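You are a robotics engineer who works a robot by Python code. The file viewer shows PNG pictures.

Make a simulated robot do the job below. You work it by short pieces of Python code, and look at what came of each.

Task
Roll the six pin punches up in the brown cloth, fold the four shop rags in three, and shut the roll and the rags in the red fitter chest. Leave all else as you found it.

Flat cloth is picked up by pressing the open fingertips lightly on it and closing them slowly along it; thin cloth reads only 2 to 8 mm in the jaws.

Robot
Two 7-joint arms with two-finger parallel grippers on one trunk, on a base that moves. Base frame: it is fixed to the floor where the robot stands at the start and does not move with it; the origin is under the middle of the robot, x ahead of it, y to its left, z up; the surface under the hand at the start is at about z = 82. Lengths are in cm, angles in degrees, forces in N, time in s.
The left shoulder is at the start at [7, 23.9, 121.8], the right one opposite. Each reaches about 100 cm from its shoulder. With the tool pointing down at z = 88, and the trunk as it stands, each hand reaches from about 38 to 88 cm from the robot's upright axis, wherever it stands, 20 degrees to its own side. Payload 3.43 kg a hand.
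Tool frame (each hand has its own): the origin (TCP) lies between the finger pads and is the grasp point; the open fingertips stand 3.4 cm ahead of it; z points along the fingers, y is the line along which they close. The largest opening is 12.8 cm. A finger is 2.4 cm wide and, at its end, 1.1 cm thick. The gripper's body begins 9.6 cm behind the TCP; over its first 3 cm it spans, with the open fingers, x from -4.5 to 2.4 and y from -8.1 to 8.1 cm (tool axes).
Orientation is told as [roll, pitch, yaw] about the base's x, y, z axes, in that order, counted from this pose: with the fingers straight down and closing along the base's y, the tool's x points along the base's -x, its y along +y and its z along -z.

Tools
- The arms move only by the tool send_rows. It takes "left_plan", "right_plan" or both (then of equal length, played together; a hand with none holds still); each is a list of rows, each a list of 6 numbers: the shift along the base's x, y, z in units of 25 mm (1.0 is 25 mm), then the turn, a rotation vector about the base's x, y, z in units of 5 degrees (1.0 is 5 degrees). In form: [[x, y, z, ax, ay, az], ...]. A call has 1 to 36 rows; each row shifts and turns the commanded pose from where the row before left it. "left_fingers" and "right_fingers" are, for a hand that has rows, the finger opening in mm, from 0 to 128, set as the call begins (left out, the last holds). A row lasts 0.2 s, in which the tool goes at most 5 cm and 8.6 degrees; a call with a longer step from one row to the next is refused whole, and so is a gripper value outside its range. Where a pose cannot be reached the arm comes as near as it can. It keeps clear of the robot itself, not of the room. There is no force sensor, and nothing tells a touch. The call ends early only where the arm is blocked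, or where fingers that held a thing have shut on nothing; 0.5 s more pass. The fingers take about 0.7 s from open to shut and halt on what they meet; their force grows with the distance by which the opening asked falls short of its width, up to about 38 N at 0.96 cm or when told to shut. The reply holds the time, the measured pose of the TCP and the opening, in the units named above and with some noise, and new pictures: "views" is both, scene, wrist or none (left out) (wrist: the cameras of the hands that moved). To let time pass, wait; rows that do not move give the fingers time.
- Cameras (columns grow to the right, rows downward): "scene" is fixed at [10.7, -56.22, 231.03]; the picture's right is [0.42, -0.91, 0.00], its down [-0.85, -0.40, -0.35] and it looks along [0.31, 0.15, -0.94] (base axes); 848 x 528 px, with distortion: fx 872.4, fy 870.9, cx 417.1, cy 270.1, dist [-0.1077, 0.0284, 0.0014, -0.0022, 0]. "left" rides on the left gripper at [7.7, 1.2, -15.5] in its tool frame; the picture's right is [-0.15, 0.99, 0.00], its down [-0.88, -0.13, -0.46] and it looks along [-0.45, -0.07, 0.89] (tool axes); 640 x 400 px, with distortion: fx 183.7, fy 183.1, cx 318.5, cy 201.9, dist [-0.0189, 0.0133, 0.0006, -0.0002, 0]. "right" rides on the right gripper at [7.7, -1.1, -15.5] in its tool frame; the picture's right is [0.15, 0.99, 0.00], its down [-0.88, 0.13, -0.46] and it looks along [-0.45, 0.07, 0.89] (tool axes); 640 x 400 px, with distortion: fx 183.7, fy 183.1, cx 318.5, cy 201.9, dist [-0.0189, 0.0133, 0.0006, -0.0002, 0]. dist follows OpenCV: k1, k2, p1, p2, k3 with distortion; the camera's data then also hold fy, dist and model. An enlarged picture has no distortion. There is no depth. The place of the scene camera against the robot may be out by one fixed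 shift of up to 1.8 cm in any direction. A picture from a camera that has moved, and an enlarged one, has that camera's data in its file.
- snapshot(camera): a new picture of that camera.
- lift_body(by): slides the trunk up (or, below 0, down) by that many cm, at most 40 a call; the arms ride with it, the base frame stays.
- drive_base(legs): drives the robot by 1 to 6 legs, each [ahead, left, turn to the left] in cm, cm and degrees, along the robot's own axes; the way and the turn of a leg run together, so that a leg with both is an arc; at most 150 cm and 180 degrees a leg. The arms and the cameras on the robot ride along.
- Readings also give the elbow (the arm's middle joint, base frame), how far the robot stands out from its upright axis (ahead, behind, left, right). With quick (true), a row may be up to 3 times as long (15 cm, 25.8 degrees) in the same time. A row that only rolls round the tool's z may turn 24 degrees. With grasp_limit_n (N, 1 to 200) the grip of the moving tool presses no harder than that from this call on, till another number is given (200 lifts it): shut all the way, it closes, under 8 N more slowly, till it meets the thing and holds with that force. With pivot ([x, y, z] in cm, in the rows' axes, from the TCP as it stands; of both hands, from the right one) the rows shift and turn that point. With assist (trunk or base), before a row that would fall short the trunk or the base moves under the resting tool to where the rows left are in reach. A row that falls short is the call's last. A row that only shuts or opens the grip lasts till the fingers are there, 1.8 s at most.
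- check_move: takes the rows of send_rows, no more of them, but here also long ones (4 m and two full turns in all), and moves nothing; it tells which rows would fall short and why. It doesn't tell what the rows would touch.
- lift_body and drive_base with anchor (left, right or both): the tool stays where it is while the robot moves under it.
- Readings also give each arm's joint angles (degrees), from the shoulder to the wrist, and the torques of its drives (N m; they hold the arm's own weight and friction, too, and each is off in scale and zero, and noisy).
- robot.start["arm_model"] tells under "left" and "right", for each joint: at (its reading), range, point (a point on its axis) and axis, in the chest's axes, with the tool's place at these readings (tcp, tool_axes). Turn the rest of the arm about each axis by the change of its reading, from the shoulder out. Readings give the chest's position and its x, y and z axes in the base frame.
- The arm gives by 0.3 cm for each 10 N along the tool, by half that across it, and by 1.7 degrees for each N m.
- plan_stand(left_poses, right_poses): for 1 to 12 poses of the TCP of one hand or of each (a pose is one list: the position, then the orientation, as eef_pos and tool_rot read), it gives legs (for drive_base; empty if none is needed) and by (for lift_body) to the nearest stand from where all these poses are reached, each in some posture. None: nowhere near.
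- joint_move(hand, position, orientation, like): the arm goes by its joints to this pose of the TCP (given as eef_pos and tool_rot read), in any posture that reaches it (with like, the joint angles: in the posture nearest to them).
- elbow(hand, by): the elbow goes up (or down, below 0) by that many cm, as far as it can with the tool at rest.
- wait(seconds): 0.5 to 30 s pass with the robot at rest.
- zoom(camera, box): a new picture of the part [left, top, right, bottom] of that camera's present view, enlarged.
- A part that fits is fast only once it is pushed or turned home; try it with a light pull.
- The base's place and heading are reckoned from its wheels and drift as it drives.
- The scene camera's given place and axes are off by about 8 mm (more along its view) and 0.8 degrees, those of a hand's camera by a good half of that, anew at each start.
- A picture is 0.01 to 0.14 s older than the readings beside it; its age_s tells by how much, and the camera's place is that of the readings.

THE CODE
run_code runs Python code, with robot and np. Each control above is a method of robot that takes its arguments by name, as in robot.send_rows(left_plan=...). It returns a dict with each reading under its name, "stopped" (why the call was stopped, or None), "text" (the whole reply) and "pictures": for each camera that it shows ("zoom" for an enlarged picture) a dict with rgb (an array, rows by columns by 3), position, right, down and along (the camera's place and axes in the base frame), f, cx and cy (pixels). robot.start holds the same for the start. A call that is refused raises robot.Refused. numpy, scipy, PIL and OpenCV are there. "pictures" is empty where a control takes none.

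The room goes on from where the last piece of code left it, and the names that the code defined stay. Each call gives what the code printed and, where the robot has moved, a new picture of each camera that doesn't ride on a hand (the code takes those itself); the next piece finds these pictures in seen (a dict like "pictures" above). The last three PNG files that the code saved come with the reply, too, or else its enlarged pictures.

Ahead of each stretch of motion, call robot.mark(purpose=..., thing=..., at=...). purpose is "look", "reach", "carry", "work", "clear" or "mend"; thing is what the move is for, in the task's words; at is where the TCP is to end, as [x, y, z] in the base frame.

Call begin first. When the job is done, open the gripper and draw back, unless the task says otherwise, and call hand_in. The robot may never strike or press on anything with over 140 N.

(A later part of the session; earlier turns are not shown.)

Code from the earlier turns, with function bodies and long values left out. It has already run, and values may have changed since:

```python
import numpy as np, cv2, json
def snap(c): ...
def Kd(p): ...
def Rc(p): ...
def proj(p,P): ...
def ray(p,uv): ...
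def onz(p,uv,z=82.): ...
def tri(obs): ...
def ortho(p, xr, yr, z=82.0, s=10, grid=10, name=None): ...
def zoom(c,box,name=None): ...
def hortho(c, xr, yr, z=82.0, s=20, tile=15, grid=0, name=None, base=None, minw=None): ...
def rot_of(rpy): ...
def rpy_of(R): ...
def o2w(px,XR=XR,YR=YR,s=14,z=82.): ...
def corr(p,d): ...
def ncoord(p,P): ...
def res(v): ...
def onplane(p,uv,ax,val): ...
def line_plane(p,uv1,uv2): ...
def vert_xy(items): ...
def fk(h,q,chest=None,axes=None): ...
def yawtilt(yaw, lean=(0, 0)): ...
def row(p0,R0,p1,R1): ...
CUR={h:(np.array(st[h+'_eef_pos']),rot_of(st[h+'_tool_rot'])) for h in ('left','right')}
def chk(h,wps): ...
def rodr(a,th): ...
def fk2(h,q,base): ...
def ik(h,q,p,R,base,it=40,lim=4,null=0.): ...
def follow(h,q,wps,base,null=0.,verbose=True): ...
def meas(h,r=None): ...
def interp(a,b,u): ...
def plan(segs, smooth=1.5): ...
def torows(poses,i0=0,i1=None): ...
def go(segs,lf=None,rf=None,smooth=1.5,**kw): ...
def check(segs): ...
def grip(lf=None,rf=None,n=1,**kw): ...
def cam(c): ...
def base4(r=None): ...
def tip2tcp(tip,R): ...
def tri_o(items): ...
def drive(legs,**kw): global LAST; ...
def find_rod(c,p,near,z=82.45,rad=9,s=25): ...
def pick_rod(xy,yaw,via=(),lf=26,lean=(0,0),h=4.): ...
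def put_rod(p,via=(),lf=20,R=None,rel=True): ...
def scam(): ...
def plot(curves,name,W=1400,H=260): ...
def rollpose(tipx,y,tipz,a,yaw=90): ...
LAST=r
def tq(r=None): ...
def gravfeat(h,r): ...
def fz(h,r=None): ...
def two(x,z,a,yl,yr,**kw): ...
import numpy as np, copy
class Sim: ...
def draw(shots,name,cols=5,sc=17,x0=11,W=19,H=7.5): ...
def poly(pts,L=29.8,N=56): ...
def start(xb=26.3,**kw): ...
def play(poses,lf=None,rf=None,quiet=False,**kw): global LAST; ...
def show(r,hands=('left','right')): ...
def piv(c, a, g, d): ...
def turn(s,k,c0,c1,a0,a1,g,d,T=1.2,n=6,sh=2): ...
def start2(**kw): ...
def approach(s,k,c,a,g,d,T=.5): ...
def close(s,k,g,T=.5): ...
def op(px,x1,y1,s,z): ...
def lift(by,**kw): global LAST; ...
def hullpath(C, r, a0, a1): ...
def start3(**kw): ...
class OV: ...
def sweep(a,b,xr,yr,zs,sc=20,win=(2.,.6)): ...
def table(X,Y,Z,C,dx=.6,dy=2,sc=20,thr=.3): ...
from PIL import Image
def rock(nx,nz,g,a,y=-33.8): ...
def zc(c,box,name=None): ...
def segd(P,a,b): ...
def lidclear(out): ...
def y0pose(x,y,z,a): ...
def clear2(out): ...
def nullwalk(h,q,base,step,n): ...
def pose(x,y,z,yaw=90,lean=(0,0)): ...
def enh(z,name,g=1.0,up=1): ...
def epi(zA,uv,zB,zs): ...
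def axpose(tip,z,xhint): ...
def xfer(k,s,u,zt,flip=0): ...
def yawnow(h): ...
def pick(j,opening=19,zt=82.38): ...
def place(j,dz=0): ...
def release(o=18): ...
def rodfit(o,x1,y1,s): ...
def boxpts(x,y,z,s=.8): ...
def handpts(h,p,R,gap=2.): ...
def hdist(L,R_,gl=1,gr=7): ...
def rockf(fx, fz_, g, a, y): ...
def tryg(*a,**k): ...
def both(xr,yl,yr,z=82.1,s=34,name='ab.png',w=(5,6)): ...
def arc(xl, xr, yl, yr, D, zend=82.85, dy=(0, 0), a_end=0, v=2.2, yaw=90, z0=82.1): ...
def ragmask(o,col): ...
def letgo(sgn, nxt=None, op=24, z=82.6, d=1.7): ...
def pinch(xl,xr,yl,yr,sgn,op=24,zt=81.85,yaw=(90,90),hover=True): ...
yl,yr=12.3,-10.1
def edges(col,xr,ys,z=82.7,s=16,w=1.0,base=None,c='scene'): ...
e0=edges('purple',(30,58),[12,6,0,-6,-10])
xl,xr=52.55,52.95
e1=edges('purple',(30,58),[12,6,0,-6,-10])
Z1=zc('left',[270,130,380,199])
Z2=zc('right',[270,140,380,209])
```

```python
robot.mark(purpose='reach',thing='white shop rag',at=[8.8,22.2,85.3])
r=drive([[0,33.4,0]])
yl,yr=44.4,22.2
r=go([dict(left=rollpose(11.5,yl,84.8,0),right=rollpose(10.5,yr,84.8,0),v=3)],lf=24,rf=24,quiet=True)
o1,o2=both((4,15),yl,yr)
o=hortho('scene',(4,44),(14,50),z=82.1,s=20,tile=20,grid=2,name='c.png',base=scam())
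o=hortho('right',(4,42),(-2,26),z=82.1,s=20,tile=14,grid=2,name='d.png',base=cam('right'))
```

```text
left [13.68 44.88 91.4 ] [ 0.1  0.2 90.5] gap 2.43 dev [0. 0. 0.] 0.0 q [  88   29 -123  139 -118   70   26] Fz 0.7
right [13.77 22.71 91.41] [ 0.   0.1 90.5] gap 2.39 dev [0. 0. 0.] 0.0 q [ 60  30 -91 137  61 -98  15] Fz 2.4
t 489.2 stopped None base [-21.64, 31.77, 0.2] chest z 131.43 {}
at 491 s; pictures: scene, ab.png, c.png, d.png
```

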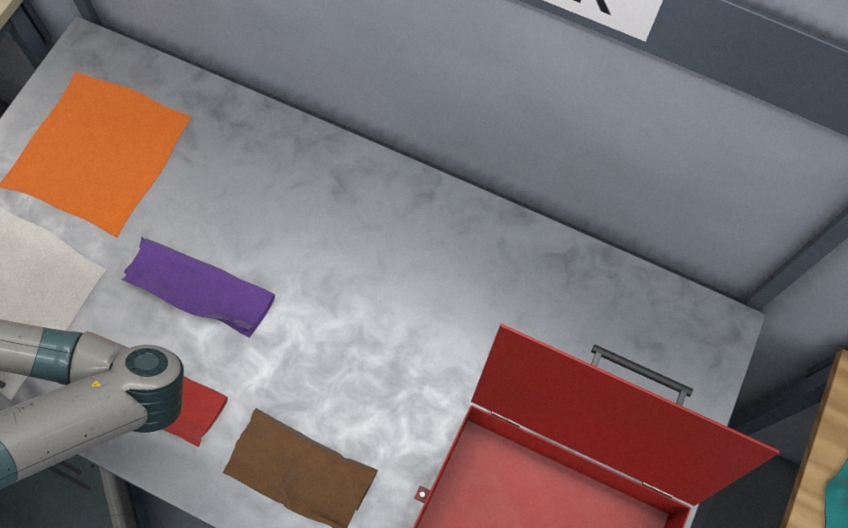

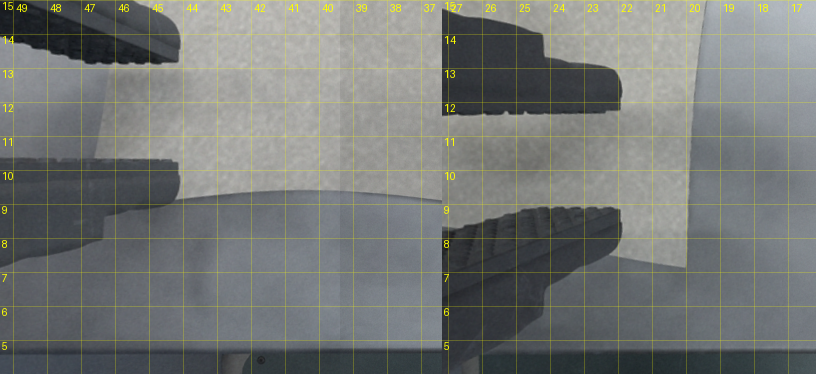

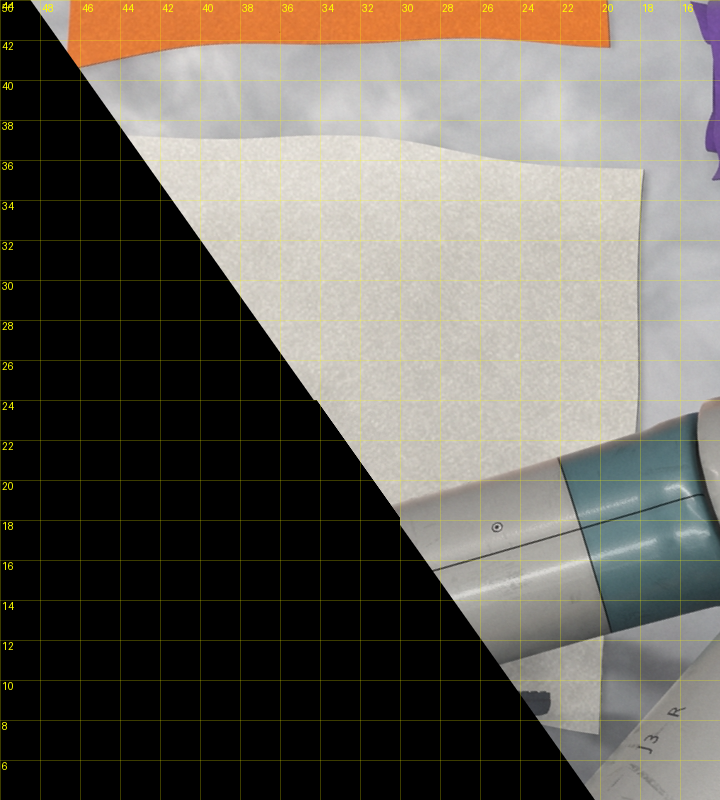

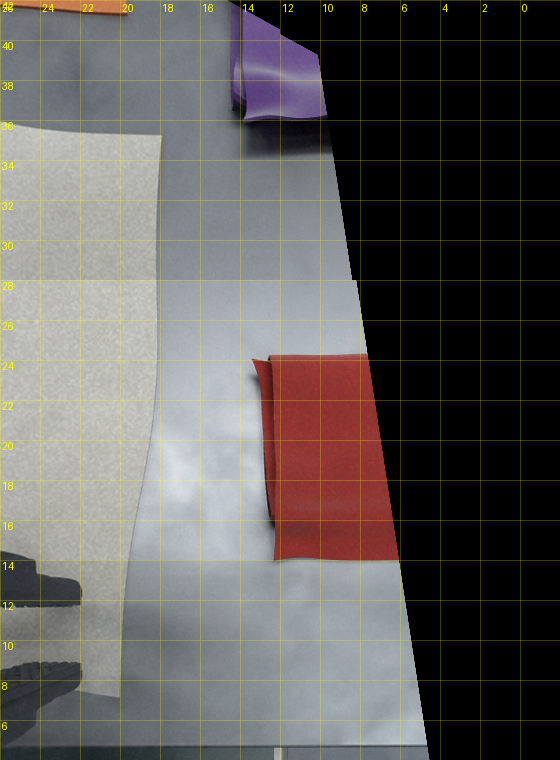

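```python
DR=np.array([-0.08,0.2,0.])
def faredge(col,xr,ys,z=82.1,s=16,near=False):
    o=hortho('scene',xr,(min(ys)-2,max(ys)+2),z=z,s=s,tile=24,base=scam()); a=cv2.GaussianBlur(o,(0,0),1.5).astype(float); out=[]
    f=(a[...,0]-a[...,2]) if col in('white','orange') else ragmask(o,col).astype(float)
    for y in ys:
        j=int((max(ys)+2-y)*s); v=f[:,j-8:j+8].mean(1); d=np.gradient(cv2.GaussianBlur(v[:,None],(0,0),1.5)[:,0]); i=np.argmin(d) if near else np.argmax(d); out.append(round(xr[1]-i/s,2))
    return out
f0=faredge('white',(32,39.5),[42,20.3]); 
xl,xr=9.97,8.33
r=pinch(xl,xr,yl,yr,1,yaw=(93,84),hover=False)
f1=faredge('white',(32,39.5),[42,20.3]); print(f0,f1)
Z1=zc('left',[270,130,380,199]); Z2=zc('right',[270,140,380,209]); Image.fromarray(np.vstack([enh(Z1,None),enh(Z2,None)])).save('a.png')
```

```text
gaps (0.23, 0.02) -> 0.22 0.0
[np.float64(36.81), np.float64(35.31)] [np.float64(35.06), np.float64(35.12)]
at 499 s; pictures: scene, a.png
```

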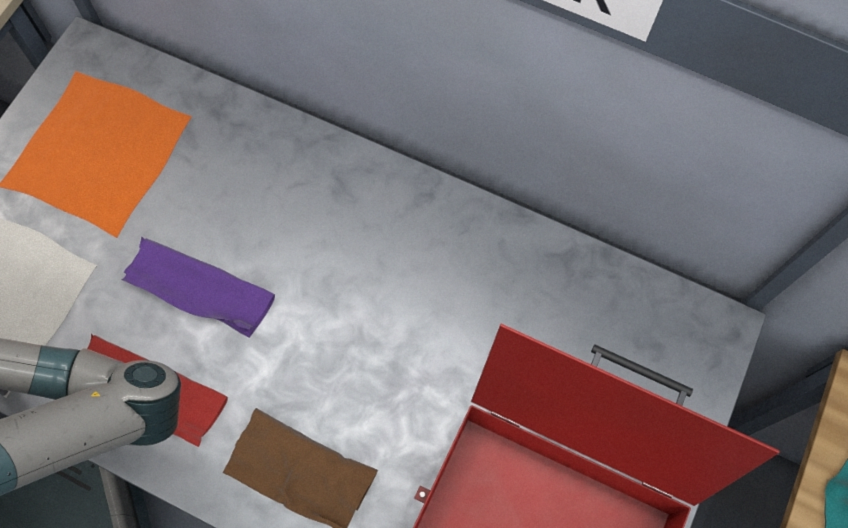

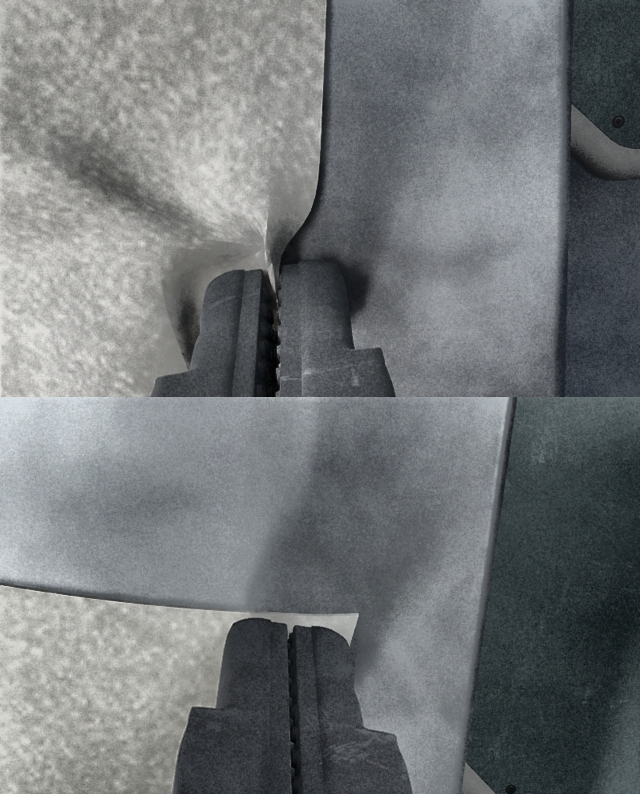

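```python
robot.mark(purpose='mend',thing='white shop rag',at=[8.3,22.6,85.3])
r=go([dict(right=rollpose(8.3,22.8,82.9,2,86),n=2)],rf=26,smooth=.01,grasp_limit_n=20)
o=hortho('right',(4,14),(17,29),z=82.05,s=50,tile=6,grid=1,name='a.png',base=cam('right'))
o=hortho('left',(4,40),(32,50),z=82.1,s=24,tile=12,grid=1,name='b.png',base=cam('left'))
o=hortho('scene',(4,44),(14,50),z=82.1,s=20,tile=20,grid=2,name='c.png',base=scam())
```

```text
right [ 8.19 22.76 86.26] [-2.  -0.2 85.9] gap 2.59 dev [ 0.01 -0.04 -0.04] 0.1 q [  52   29  -97  140   46 -100   24] Fz 2.0
t 500.0 stopped None base [-21.63, 31.77, 0.2] chest z 131.39 {}
at 500 s; pictures: scene, a.png, b.png, c.png
```

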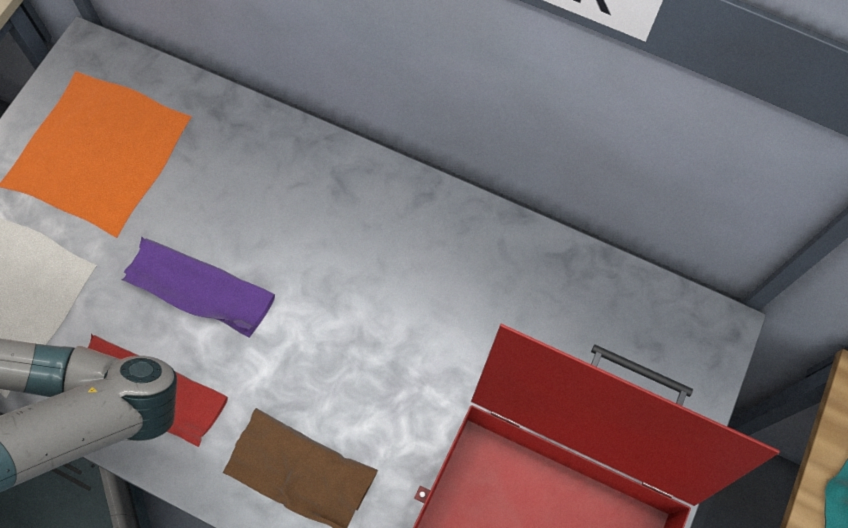

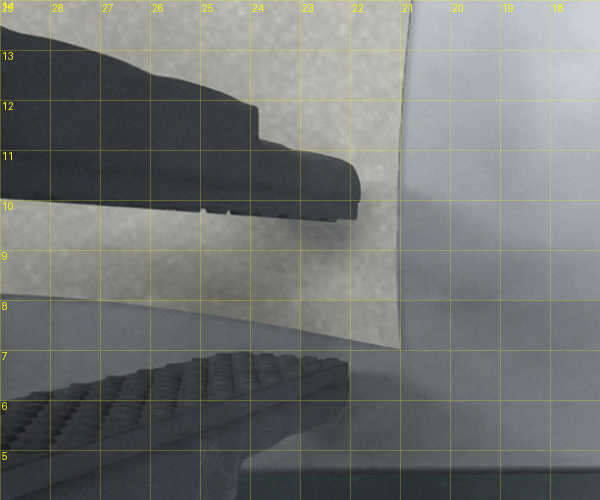

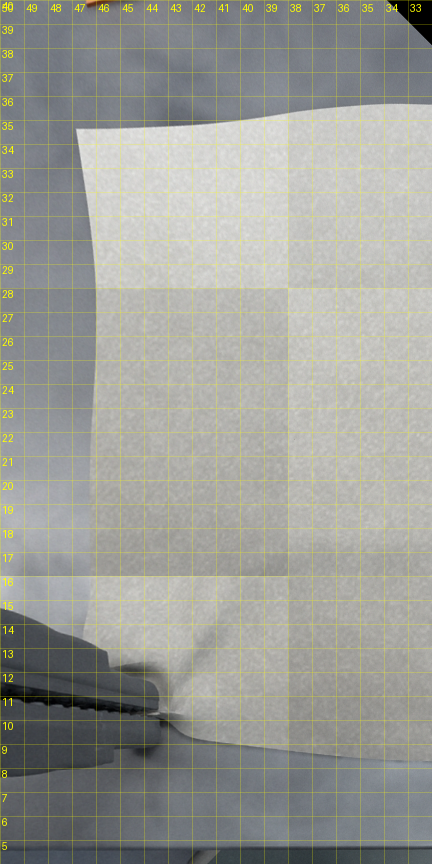

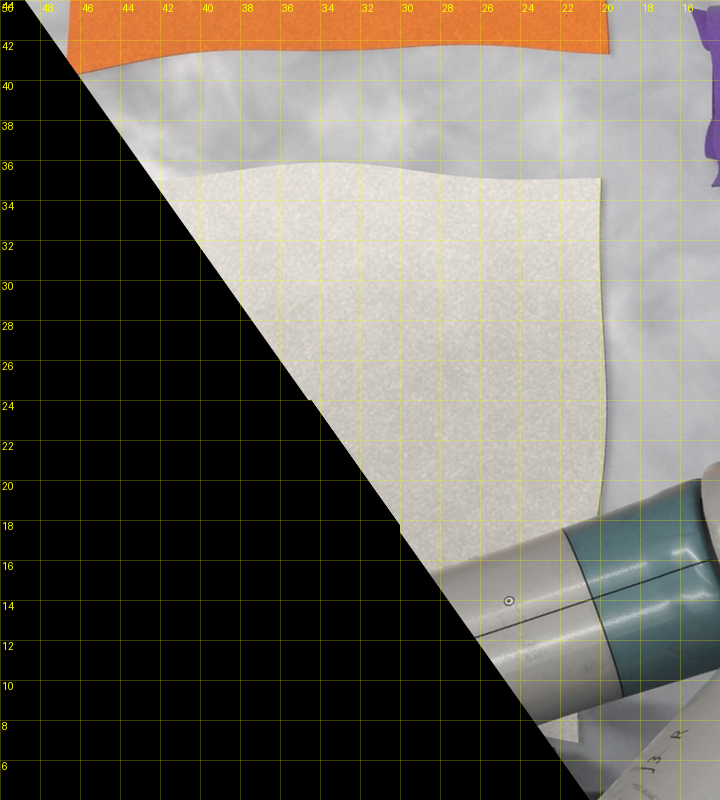

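```python
yr=23.3; xr=8.4
r=go([dict(right=rollpose(xr,yr,81.85,2.5,82),v=1.2)],smooth=.5,quiet=True)
r=grip(rf=0,grasp_limit_n=7)
r=tryg([dict(right=rollpose(xr+.15,yr,82.6,1.2,82),n=1)],smooth=.01)
Z1=zc('left',[270,130,380,199]); Z2=zc('right',[270,140,380,209]); Image.fromarray(np.vstack([enh(Z1,None),enh(Z2,None)])).save('a.png')
print(faredge('white',(32,39.5),[41,32,22.5]))
```

```text
right [ 8.33 23.35 85.54] [-2.9 -0.4 82.1] gap 0.25 dev [0.08 0.05 0.29] 0.4 q [  50   28  -97  138   44 -100   27] Fz 12.0
t 502.5 stopped None base [-21.63, 31.77, 0.2] chest z 131.39 {}
right [ 8.51 23.32 85.95] [-1.3 -0.3 82.1] gap 0.29 dev [ 0.03  0.02 -0.05] 0.2 q [  51   28  -96  138   47 -100   26] Fz 1.9
t 503.5 stopped None base [-21.63, 31.76, 0.2] chest z 131.38 {}
[np.float64(34.75), np.float64(35.06), np.float64(33.81)]
at 504 s; pictures: scene, a.png
```

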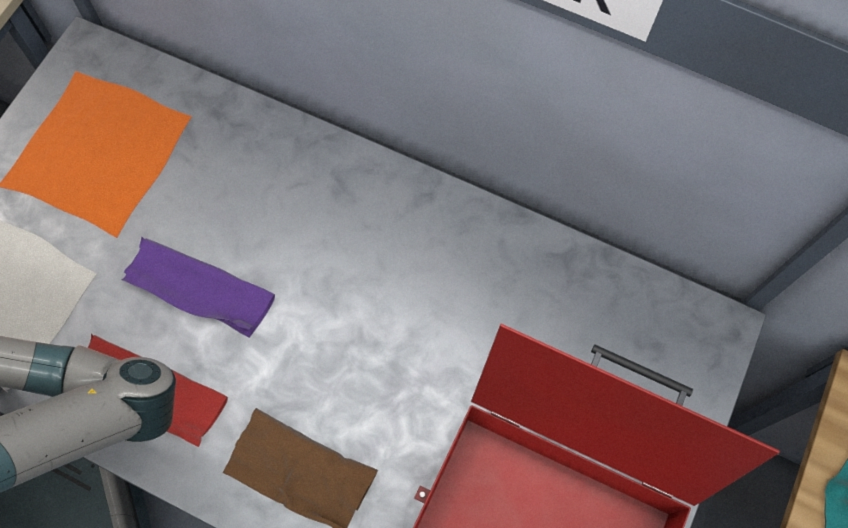

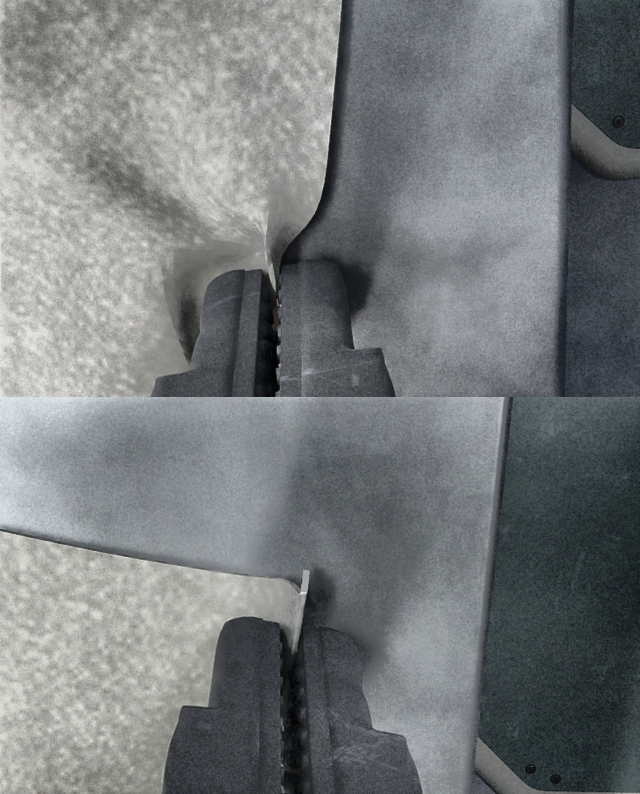

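```python
robot.mark(purpose='work',thing='white shop rag',at=[21.2,22.9,86.2])
xl,xr=10.1,8.55
r=go(arc(xl,xr,yl,yr,(21.8-xl,21.2-xr),dy=(-.3,-.4)),grasp_limit_n=15,quiet=True)
o1,o2=both((11,38),yl,yr,z=82.5,s=26)
```

```text
at 506 s; pictures: scene, ab.png
```

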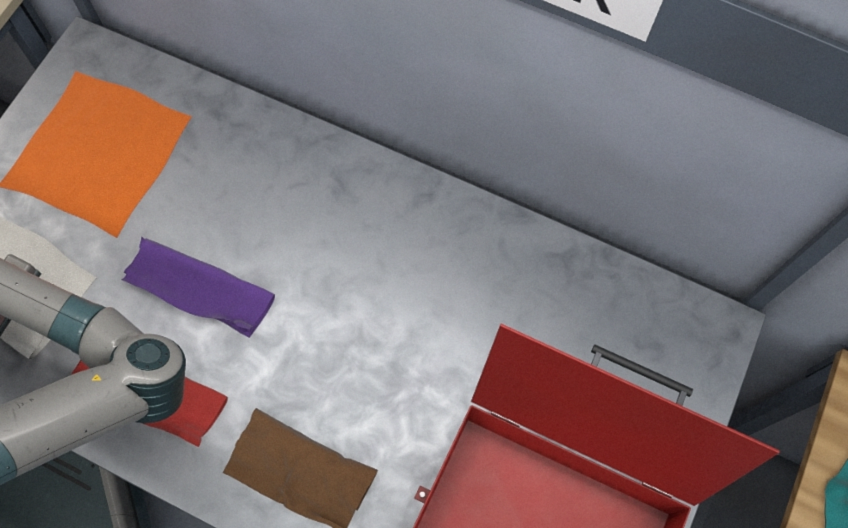

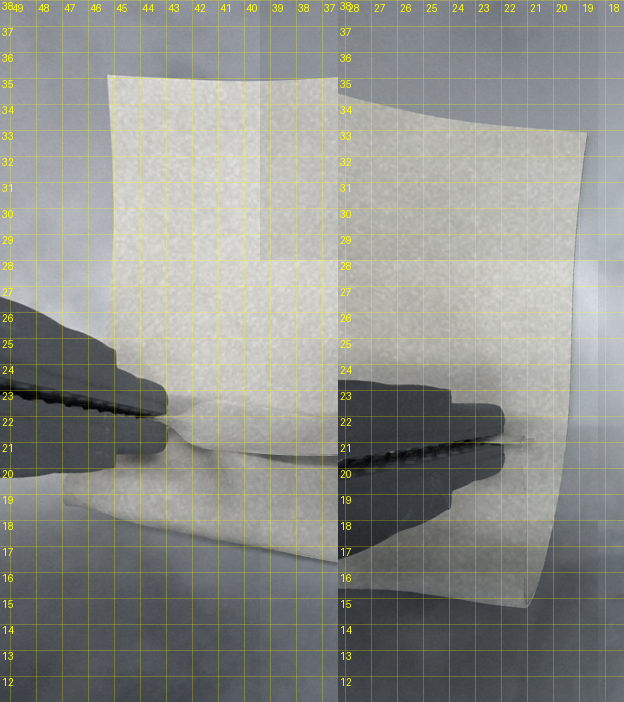

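```python
Z1=zc('left',[250,90,410,190]); Z2=zc('left',[270,140,380,209]); Image.fromarray(np.vstack([enh(Z1,None),enh(Z2,None)])).save('a.png')
o=hortho('left',(12,38),(24,50),z=82.6,s=32,tile=9,grid=1,name='b.png',base=cam('left'))
Z3=zc('right',[200,100,500,288]); enh(Z3,'c.png')
```

```text
at 506 s; pictures: a.png, b.png, c.png
```

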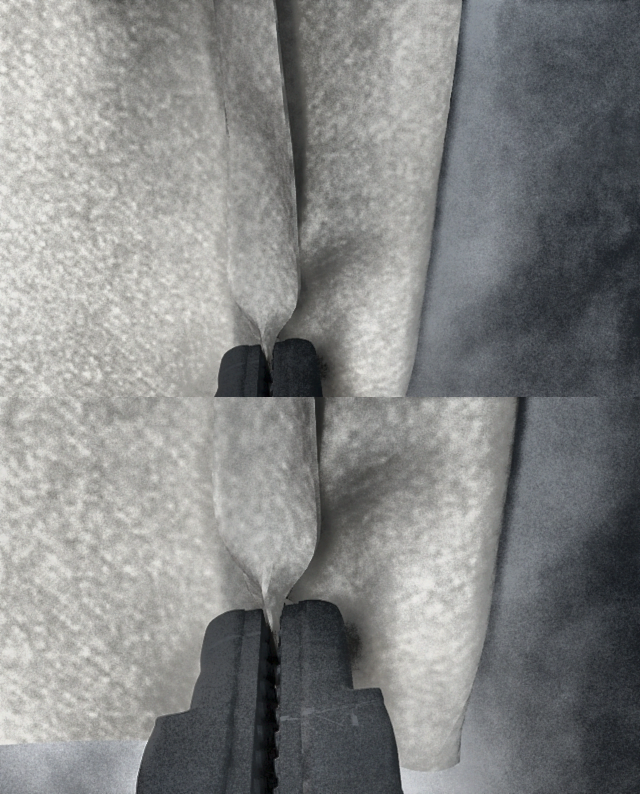

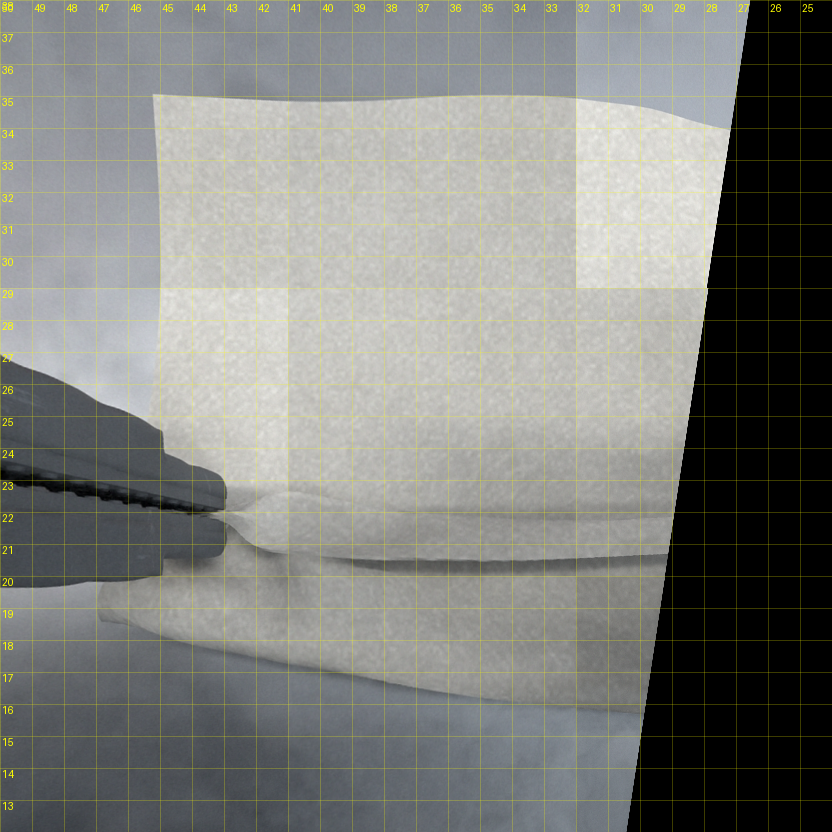

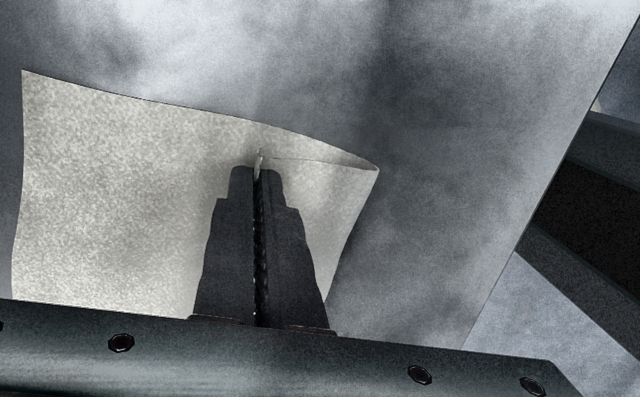

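```python
robot.mark(purpose='mend',thing='white shop rag',at=[19.6,44.3,86.2])
r=go([dict(left=rollpose(20.6,44.2,84.2,0),right=rollpose(20.9,22.9,83.1,0),v=1.2),dict(left=rollpose(19.5,44.3,83.2,0),right=rollpose(20.6,22.9,82.8,0),v=1.)],smooth=1,quiet=True)
o1,o2=both((11,38),yl,yr,z=82.5,s=26,name='ab.png')
r=grip(lf=24,rf=24,grasp_limit_n=20,quiet=True)
Z1=zc('left',[250,110,410,210]); Z2=zc('right',[250,120,410,220]); Image.fromarray(np.vstack([enh(Z1,None),enh(Z2,None)])).save('a.png')
```

```text
at 509 s; pictures: scene, ab.png, a.png
```

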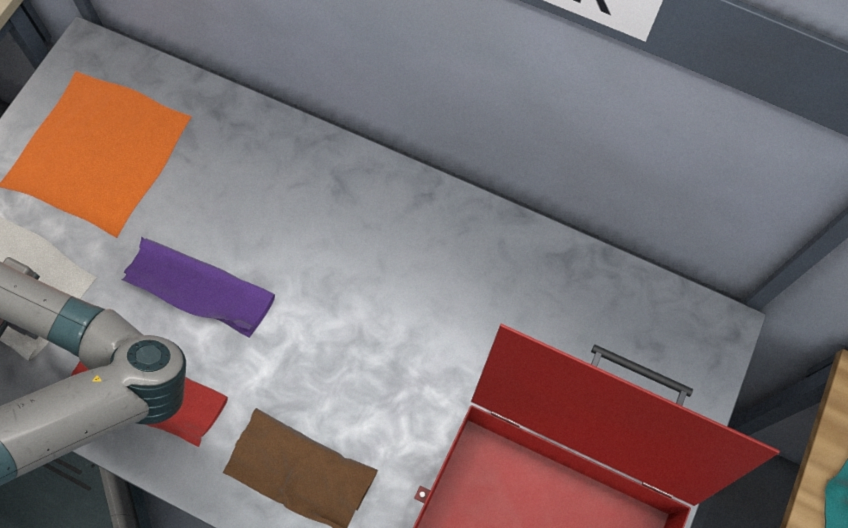

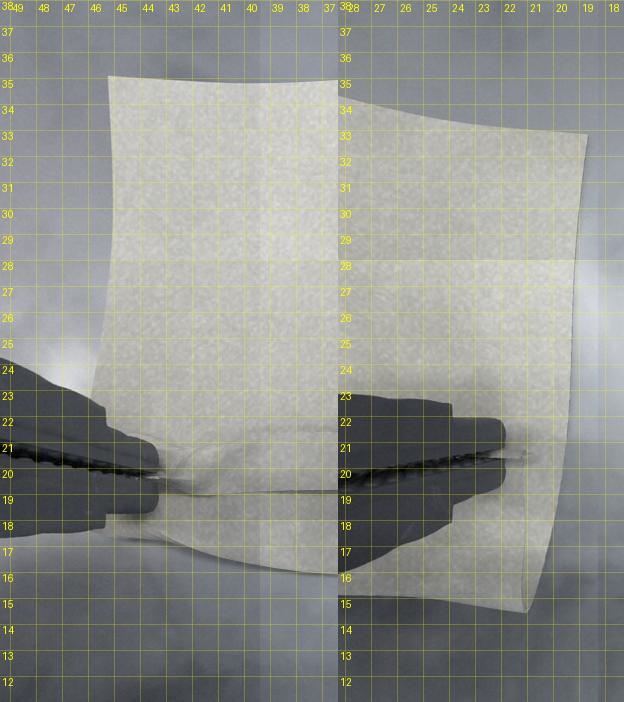

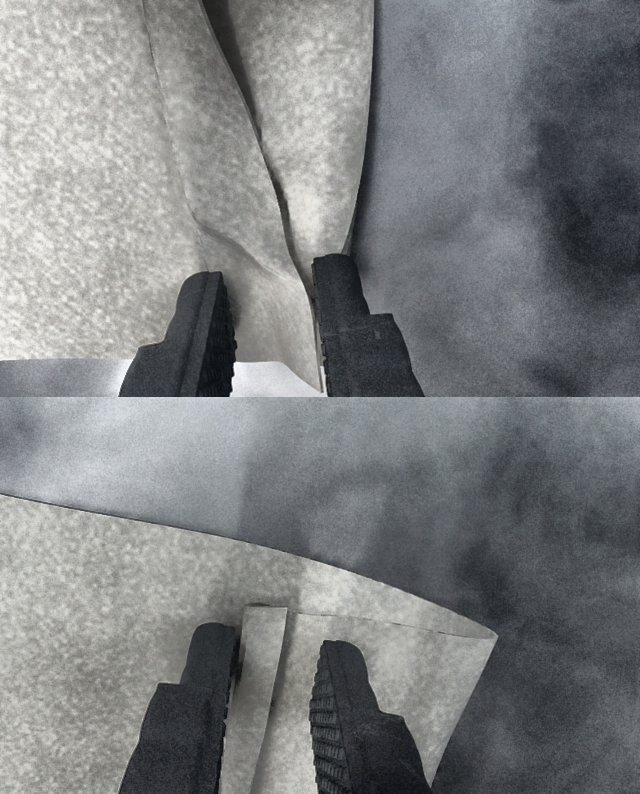

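```python
robot.mark(purpose='work',thing='white shop rag',at=[33,21.5,88.2])
r=go([dict(left=rollpose(20.3,44.3,82.85,0),right=rollpose(20.9,22.9,82.5,0),v=.8),dict(left=rollpose(25.6,44.0,82.65,0),right=rollpose(24.8,22.7,82.5,0),v=1.3),
      dict(left=rollpose(27.5,43.8,84.8,0),right=rollpose(26.5,22.4,84.8,0),v=2.2),dict(left=rollpose(33,43,84.8,-1,88),right=rollpose(31.3,21.2,84.8,-1,86),v=3.5)],smooth=.8,quiet=True)
yl,yr=43,21.2
o1,o2=both((11,40),yl,yr,z=82.2,s=26,name='ab.png',w=(5,8))
Z1=zc('left',[330,0,560,200]); Z2=zc('right',[330,110,540,260]); enh(Z1,'a.png'); enh(Z2,'b.png');
```

```text
at 511 s; pictures: scene, ab.png, a.png, b.png
```

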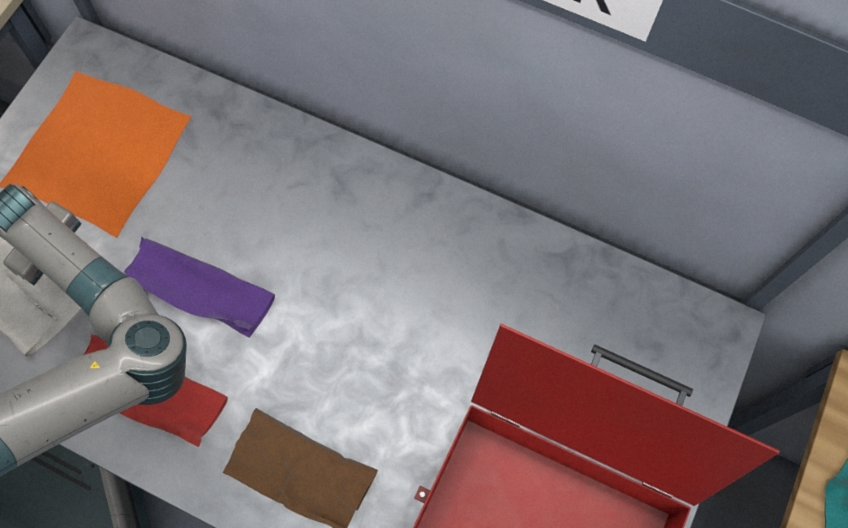

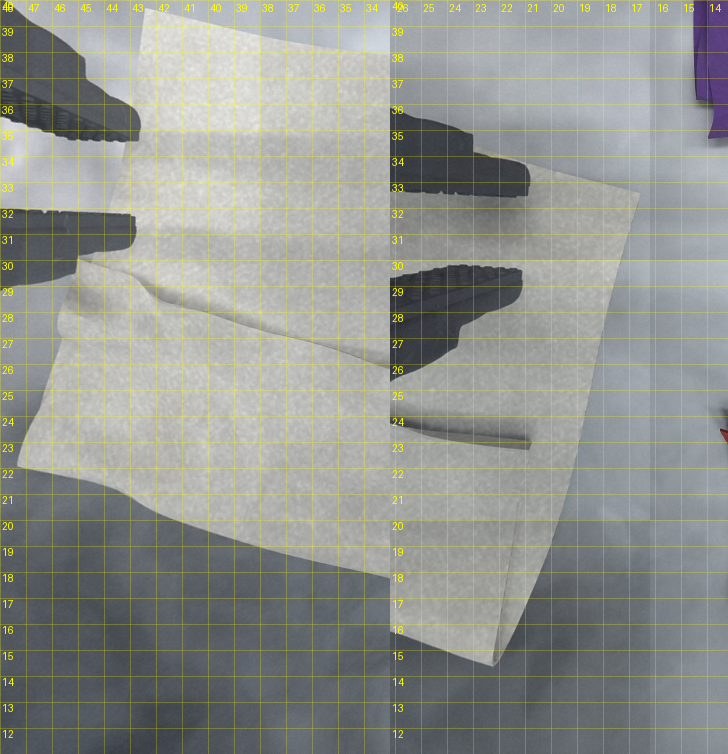

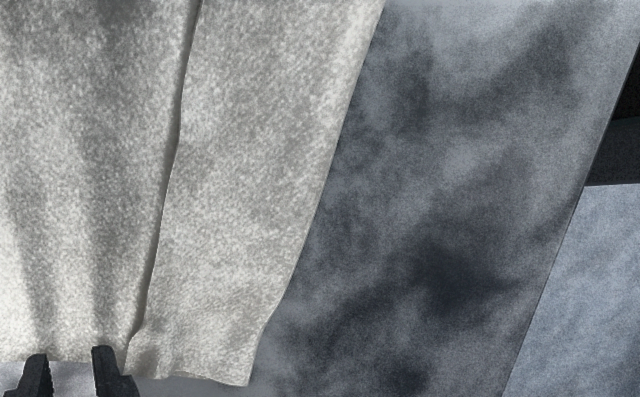

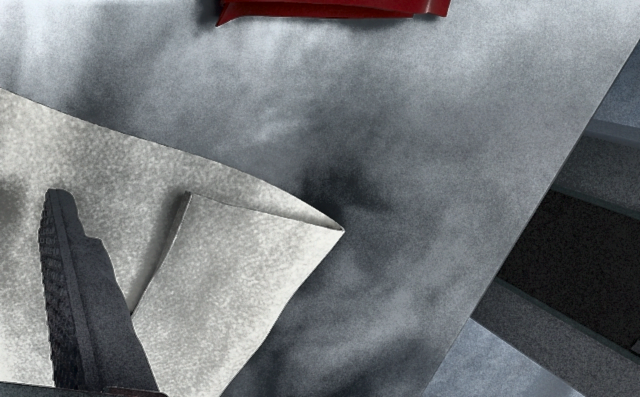

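```python
def P2(pt,z,a,yaw,n): return pose(pt[0],pt[1],z,yaw,(a*n[0],a*n[1]))
def pinch2(pl,pr,n,sgn,yaw,op=25,zt=81.85,hover=True,hands=('left','right')):
    # n: unit vector of the fold direction (away from the robot)
    n=np.array(n); pts={'left':np.array(pl),'right':np.array(pr)}; yw=dict(zip(('left','right'),yaw))
    P=lambda z,a,d=0: {h:P2(pts[h]+d*n,z,a*sgn,yw[h],n) for h in hands}
    f=lambda v:{k:v for k,h in (('lf','left'),('rf','right')) if h in hands}
    go(([dict(P(83.6,2.5),v=3)] if hover else [])+[dict(P(zt,2.5),v=1.3)],smooth=.8,quiet=True,**f(op))
    r=grip(grasp_limit_n=7,quiet=True,**f(0)); g0=(r['left_finger_gap'],r['right_finger_gap'])
    try: r=go([dict(P(82.6,1.2,.15*sgn),n=1)],smooth=.01,quiet=True)
    except RuntimeError as e:
        if 'NOT SENT' in str(e): raise
        r=LAST
    print('gaps',g0,'->',r['left_finger_gap'],r['right_finger_gap']); return r
nW=np.array([.96,-.28]); pl,pr=np.array([38.25,40.64]),np.array([32.35,19.04])
robot.mark(purpose='reach',thing='white shop rag',at=[32.4,19,85.3])
r=pinch2(pl,pr,nW,-1,(76,75))
Z1=zc('left',[270,130,380,199]); Z2=zc('right',[270,140,380,209]); Image.fromarray(np.vstack([enh(Z1,None),enh(Z2,None)])).save('a.png')
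o1=hortho('left',(12,42),(30,52),z=82.7,s=24,tile=10,grid=1,name='b.png',base=cam('left'))
o1=hortho('right',(12,36),(12,30),z=82.7,s=24,tile=10,grid=1,name='c.png',base=cam('right'))
```

```text
gaps (0.23, 1.55) -> 0.27 0.22
at 516 s; pictures: scene, a.png, b.png, c.png
```

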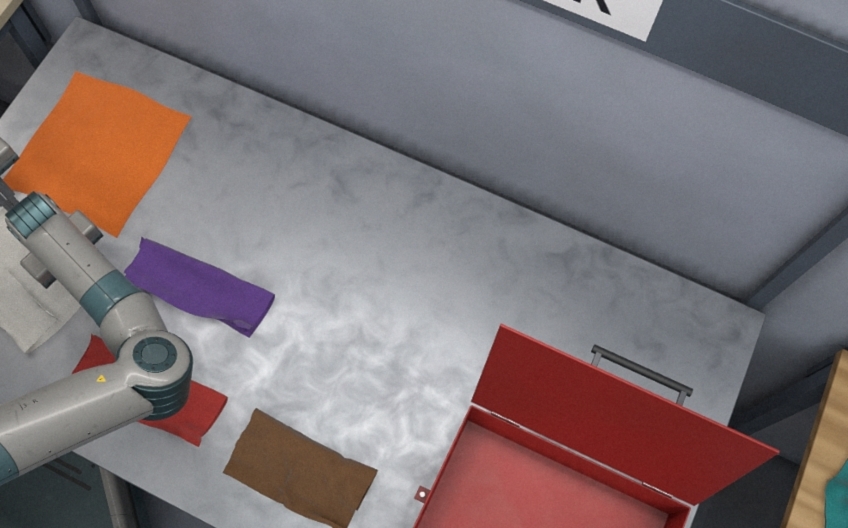

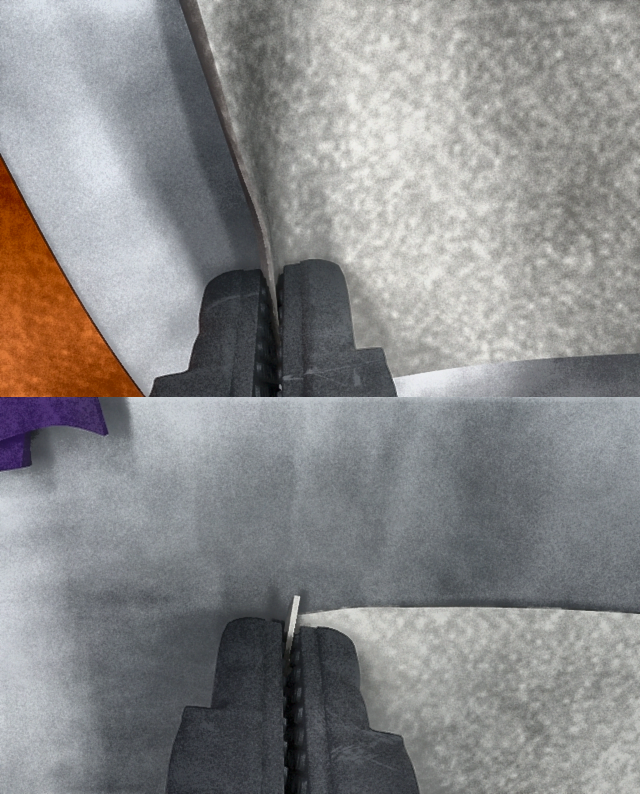

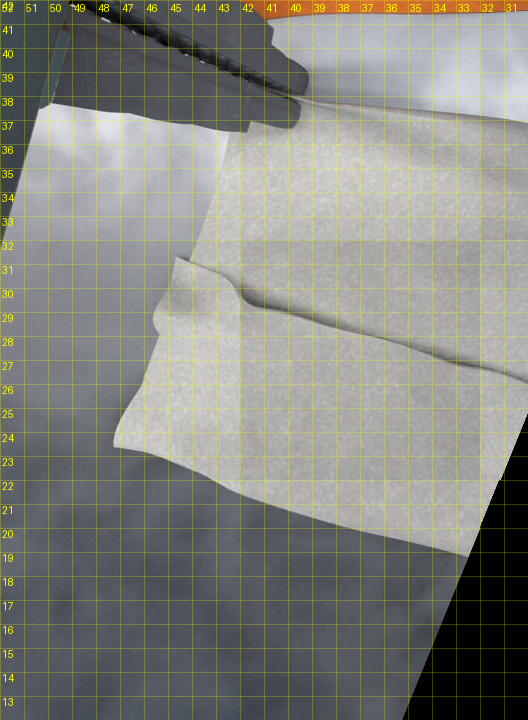

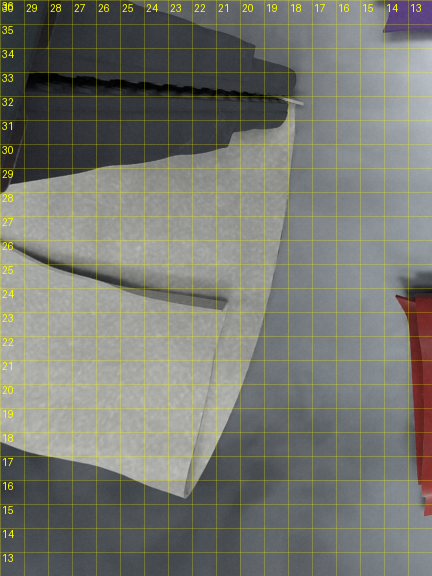

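```python
def arc2(pl,pr,el,er,yaw0,yaw1,zend,z0=82.6,v=2.2):
    pl,pr,el,er=map(np.array,(pl,pr,el,er)); R=(np.linalg.norm(el-pl)+np.linalg.norm(er-pr))/4*.97; segs=[]
    for th in (25,55,90,125,155,180):
        f=(1-np.cos(np.radians(th)))/2; z=z0+R*np.sin(np.radians(th)); z=max(z,zend) if th>90 else z; yw=np.array(yaw0)+(np.array(yaw1)-np.array(yaw0))*f
        segs.append(dict(left=pose(*(pl+(el-pl)*f),z,yw[0]),right=pose(*(pr+(er-pr)*f),z,yw[1]),v=v if th<180 else 1.3))
    return segs
robot.mark(purpose='work',thing='white shop rag',at=[17,22.9,85.8])
el,er=(25.5,44.4),(18.0,23.25)
r=go(arc2(pl-.15*nW,pr-.15*nW,el,er,(76,75),(72,72),83.4)+[dict(left=pose(*el,82.35,72),right=pose(*er,82.35,72),v=.8)],grasp_limit_n=15)
o1=hortho('left',(12,36),(30,52),z=82.7,s=24,tile=10,grid=1,name='b.png',base=cam('left'))
o1=hortho('right',(12,30),(16,30),z=82.7,s=24,tile=10,grid=1,name='c.png',base=cam('right'))
```

```text
left [25.46 44.33 85.83] [ 0.1  0.1 72. ] gap 0.25 dev [-0.04 -0.07  0.08] 0.1 q [  87   27 -125  116 -110   59  -13] Fz 2.4
right [18.01 23.27 86.01] [-0.1 -0.2 72.2] gap 0.22 dev [0.01 0.02 0.26] 0.3 q [ 56  30 -90 126  56 -93  23] Fz 9.3
t 518.9 stopped None base [-21.63, 31.77, 0.2] chest z 131.33 {}
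at 519 s; pictures: scene, b.png, c.png
```

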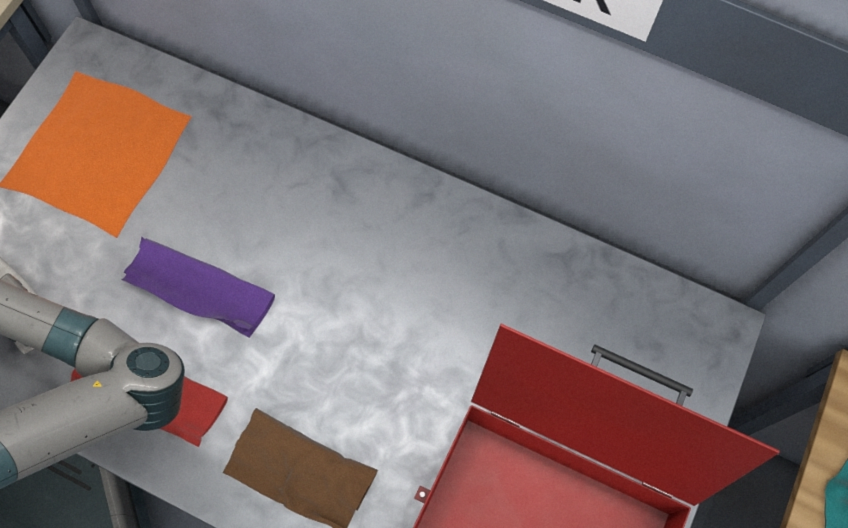

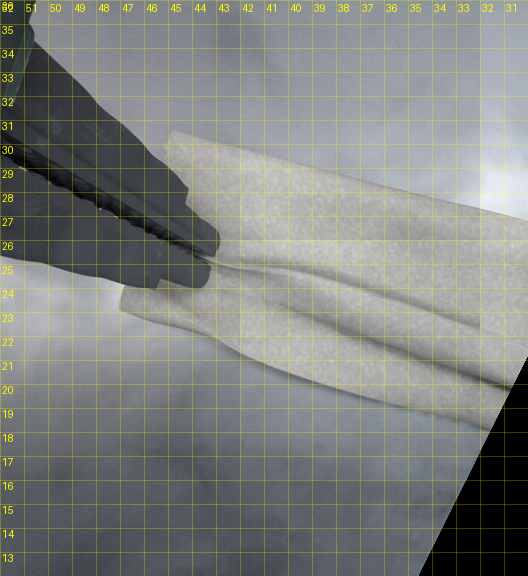

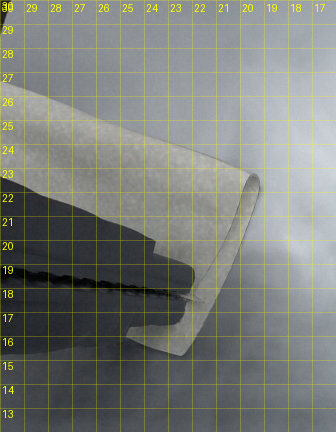

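```python
r=go([dict(left=pose(17.6,45.3,82.35,90),right=pose(17.6,22.9,82.48,90),v=2)],smooth=1.5,quiet=True)
robot.mark(purpose='reach',thing='orange shop rag',at=[42,22,85.3])
yl,yr=44.4,22.0
letgo(-1,[dict(left=rollpose(16,45,87.5,0),right=rollpose(16,22.6,87.5,0),v=3.5),dict(left=rollpose(35,44.6,87,0),right=rollpose(35,22.2,87,0),v=4.5),dict(left=rollpose(43,yl,84.8,1),right=rollpose(43.3,yr,84.8,1),v=4)],op=25,z=83.0,d=3.0)
o1,o2=both((37,47),yl,yr,z=82.1,s=34)
Z1=zc('left',[400,0,640,220]); Z2=zc('right',[400,110,640,290]); enh(Z1,'a.png'); enh(Z2,'b.png');
```

```text
at 524 s; pictures: scene, ab.png, a.png, b.png
```

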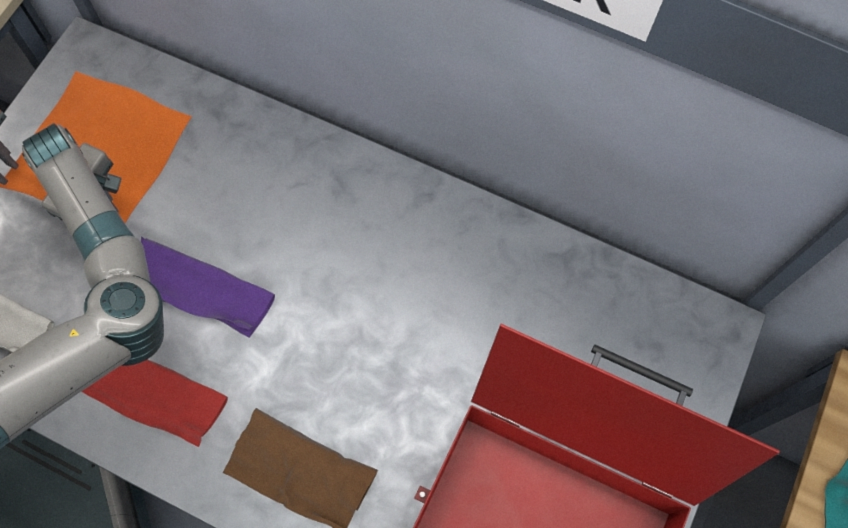

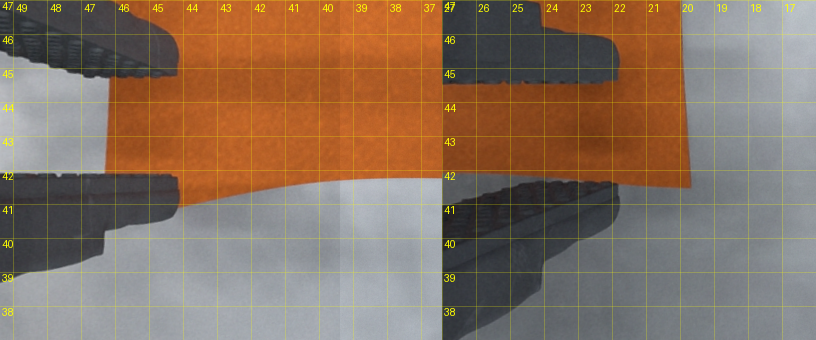

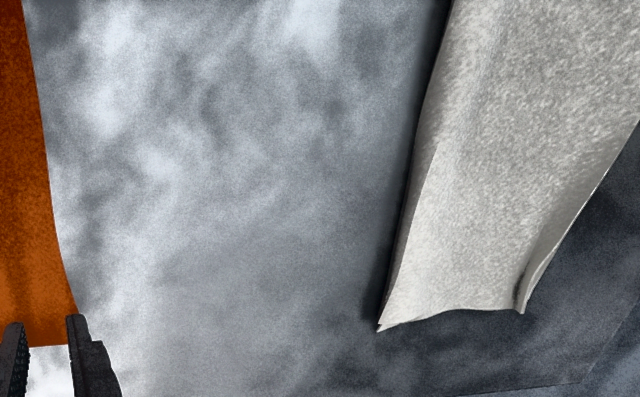

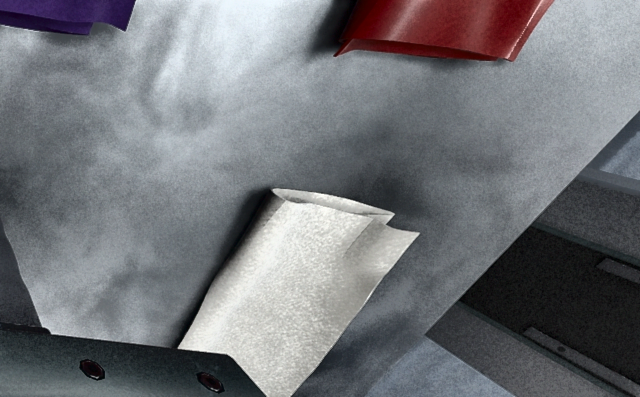

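```python
o=hortho('scene',(8,76),(10,56),z=82.1,s=14,tile=24,grid=5,name='s.png',base=scam())
both((37,47),yl,yr)
print(CUR['left'][0],CUR['right'][0])
```

```text
[42.94 44.4  88.2 ] [43.24 22.   88.2 ]
at 524 s; pictures: s.png, ab.png
```

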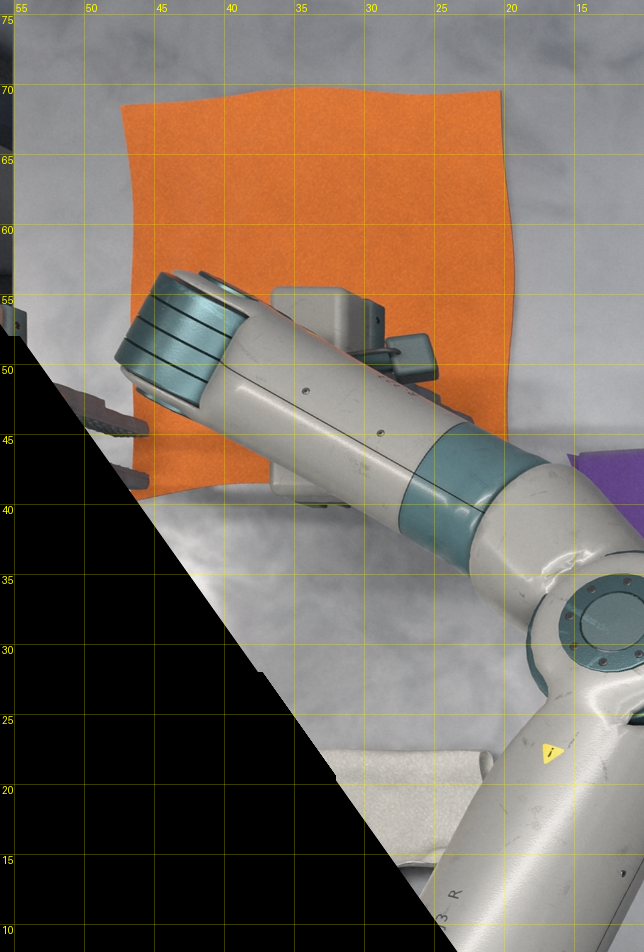

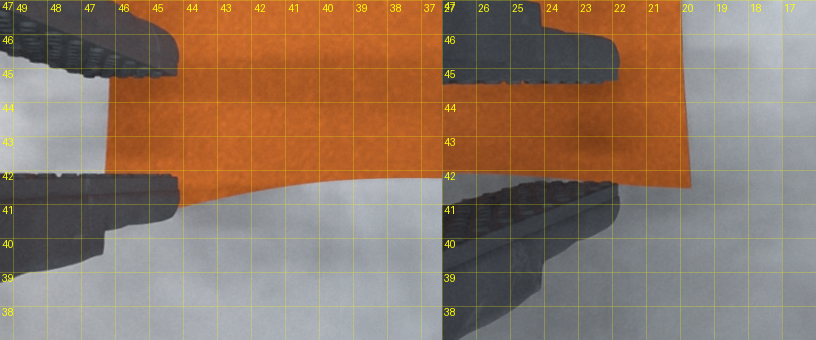

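```python
robot.mark(purpose='reach',thing='orange shop rag',at=[41.7,44.4,85.3])
r=pinch(41.7,42.45,yl,yr,+1,op=24,yaw=(97,88),hover=False)
both((36,47),yl,yr)
```

```text
gaps (0.0, 0.22) -> 0.0 0.22
at 528 s; pictures: scene, ab.png
```

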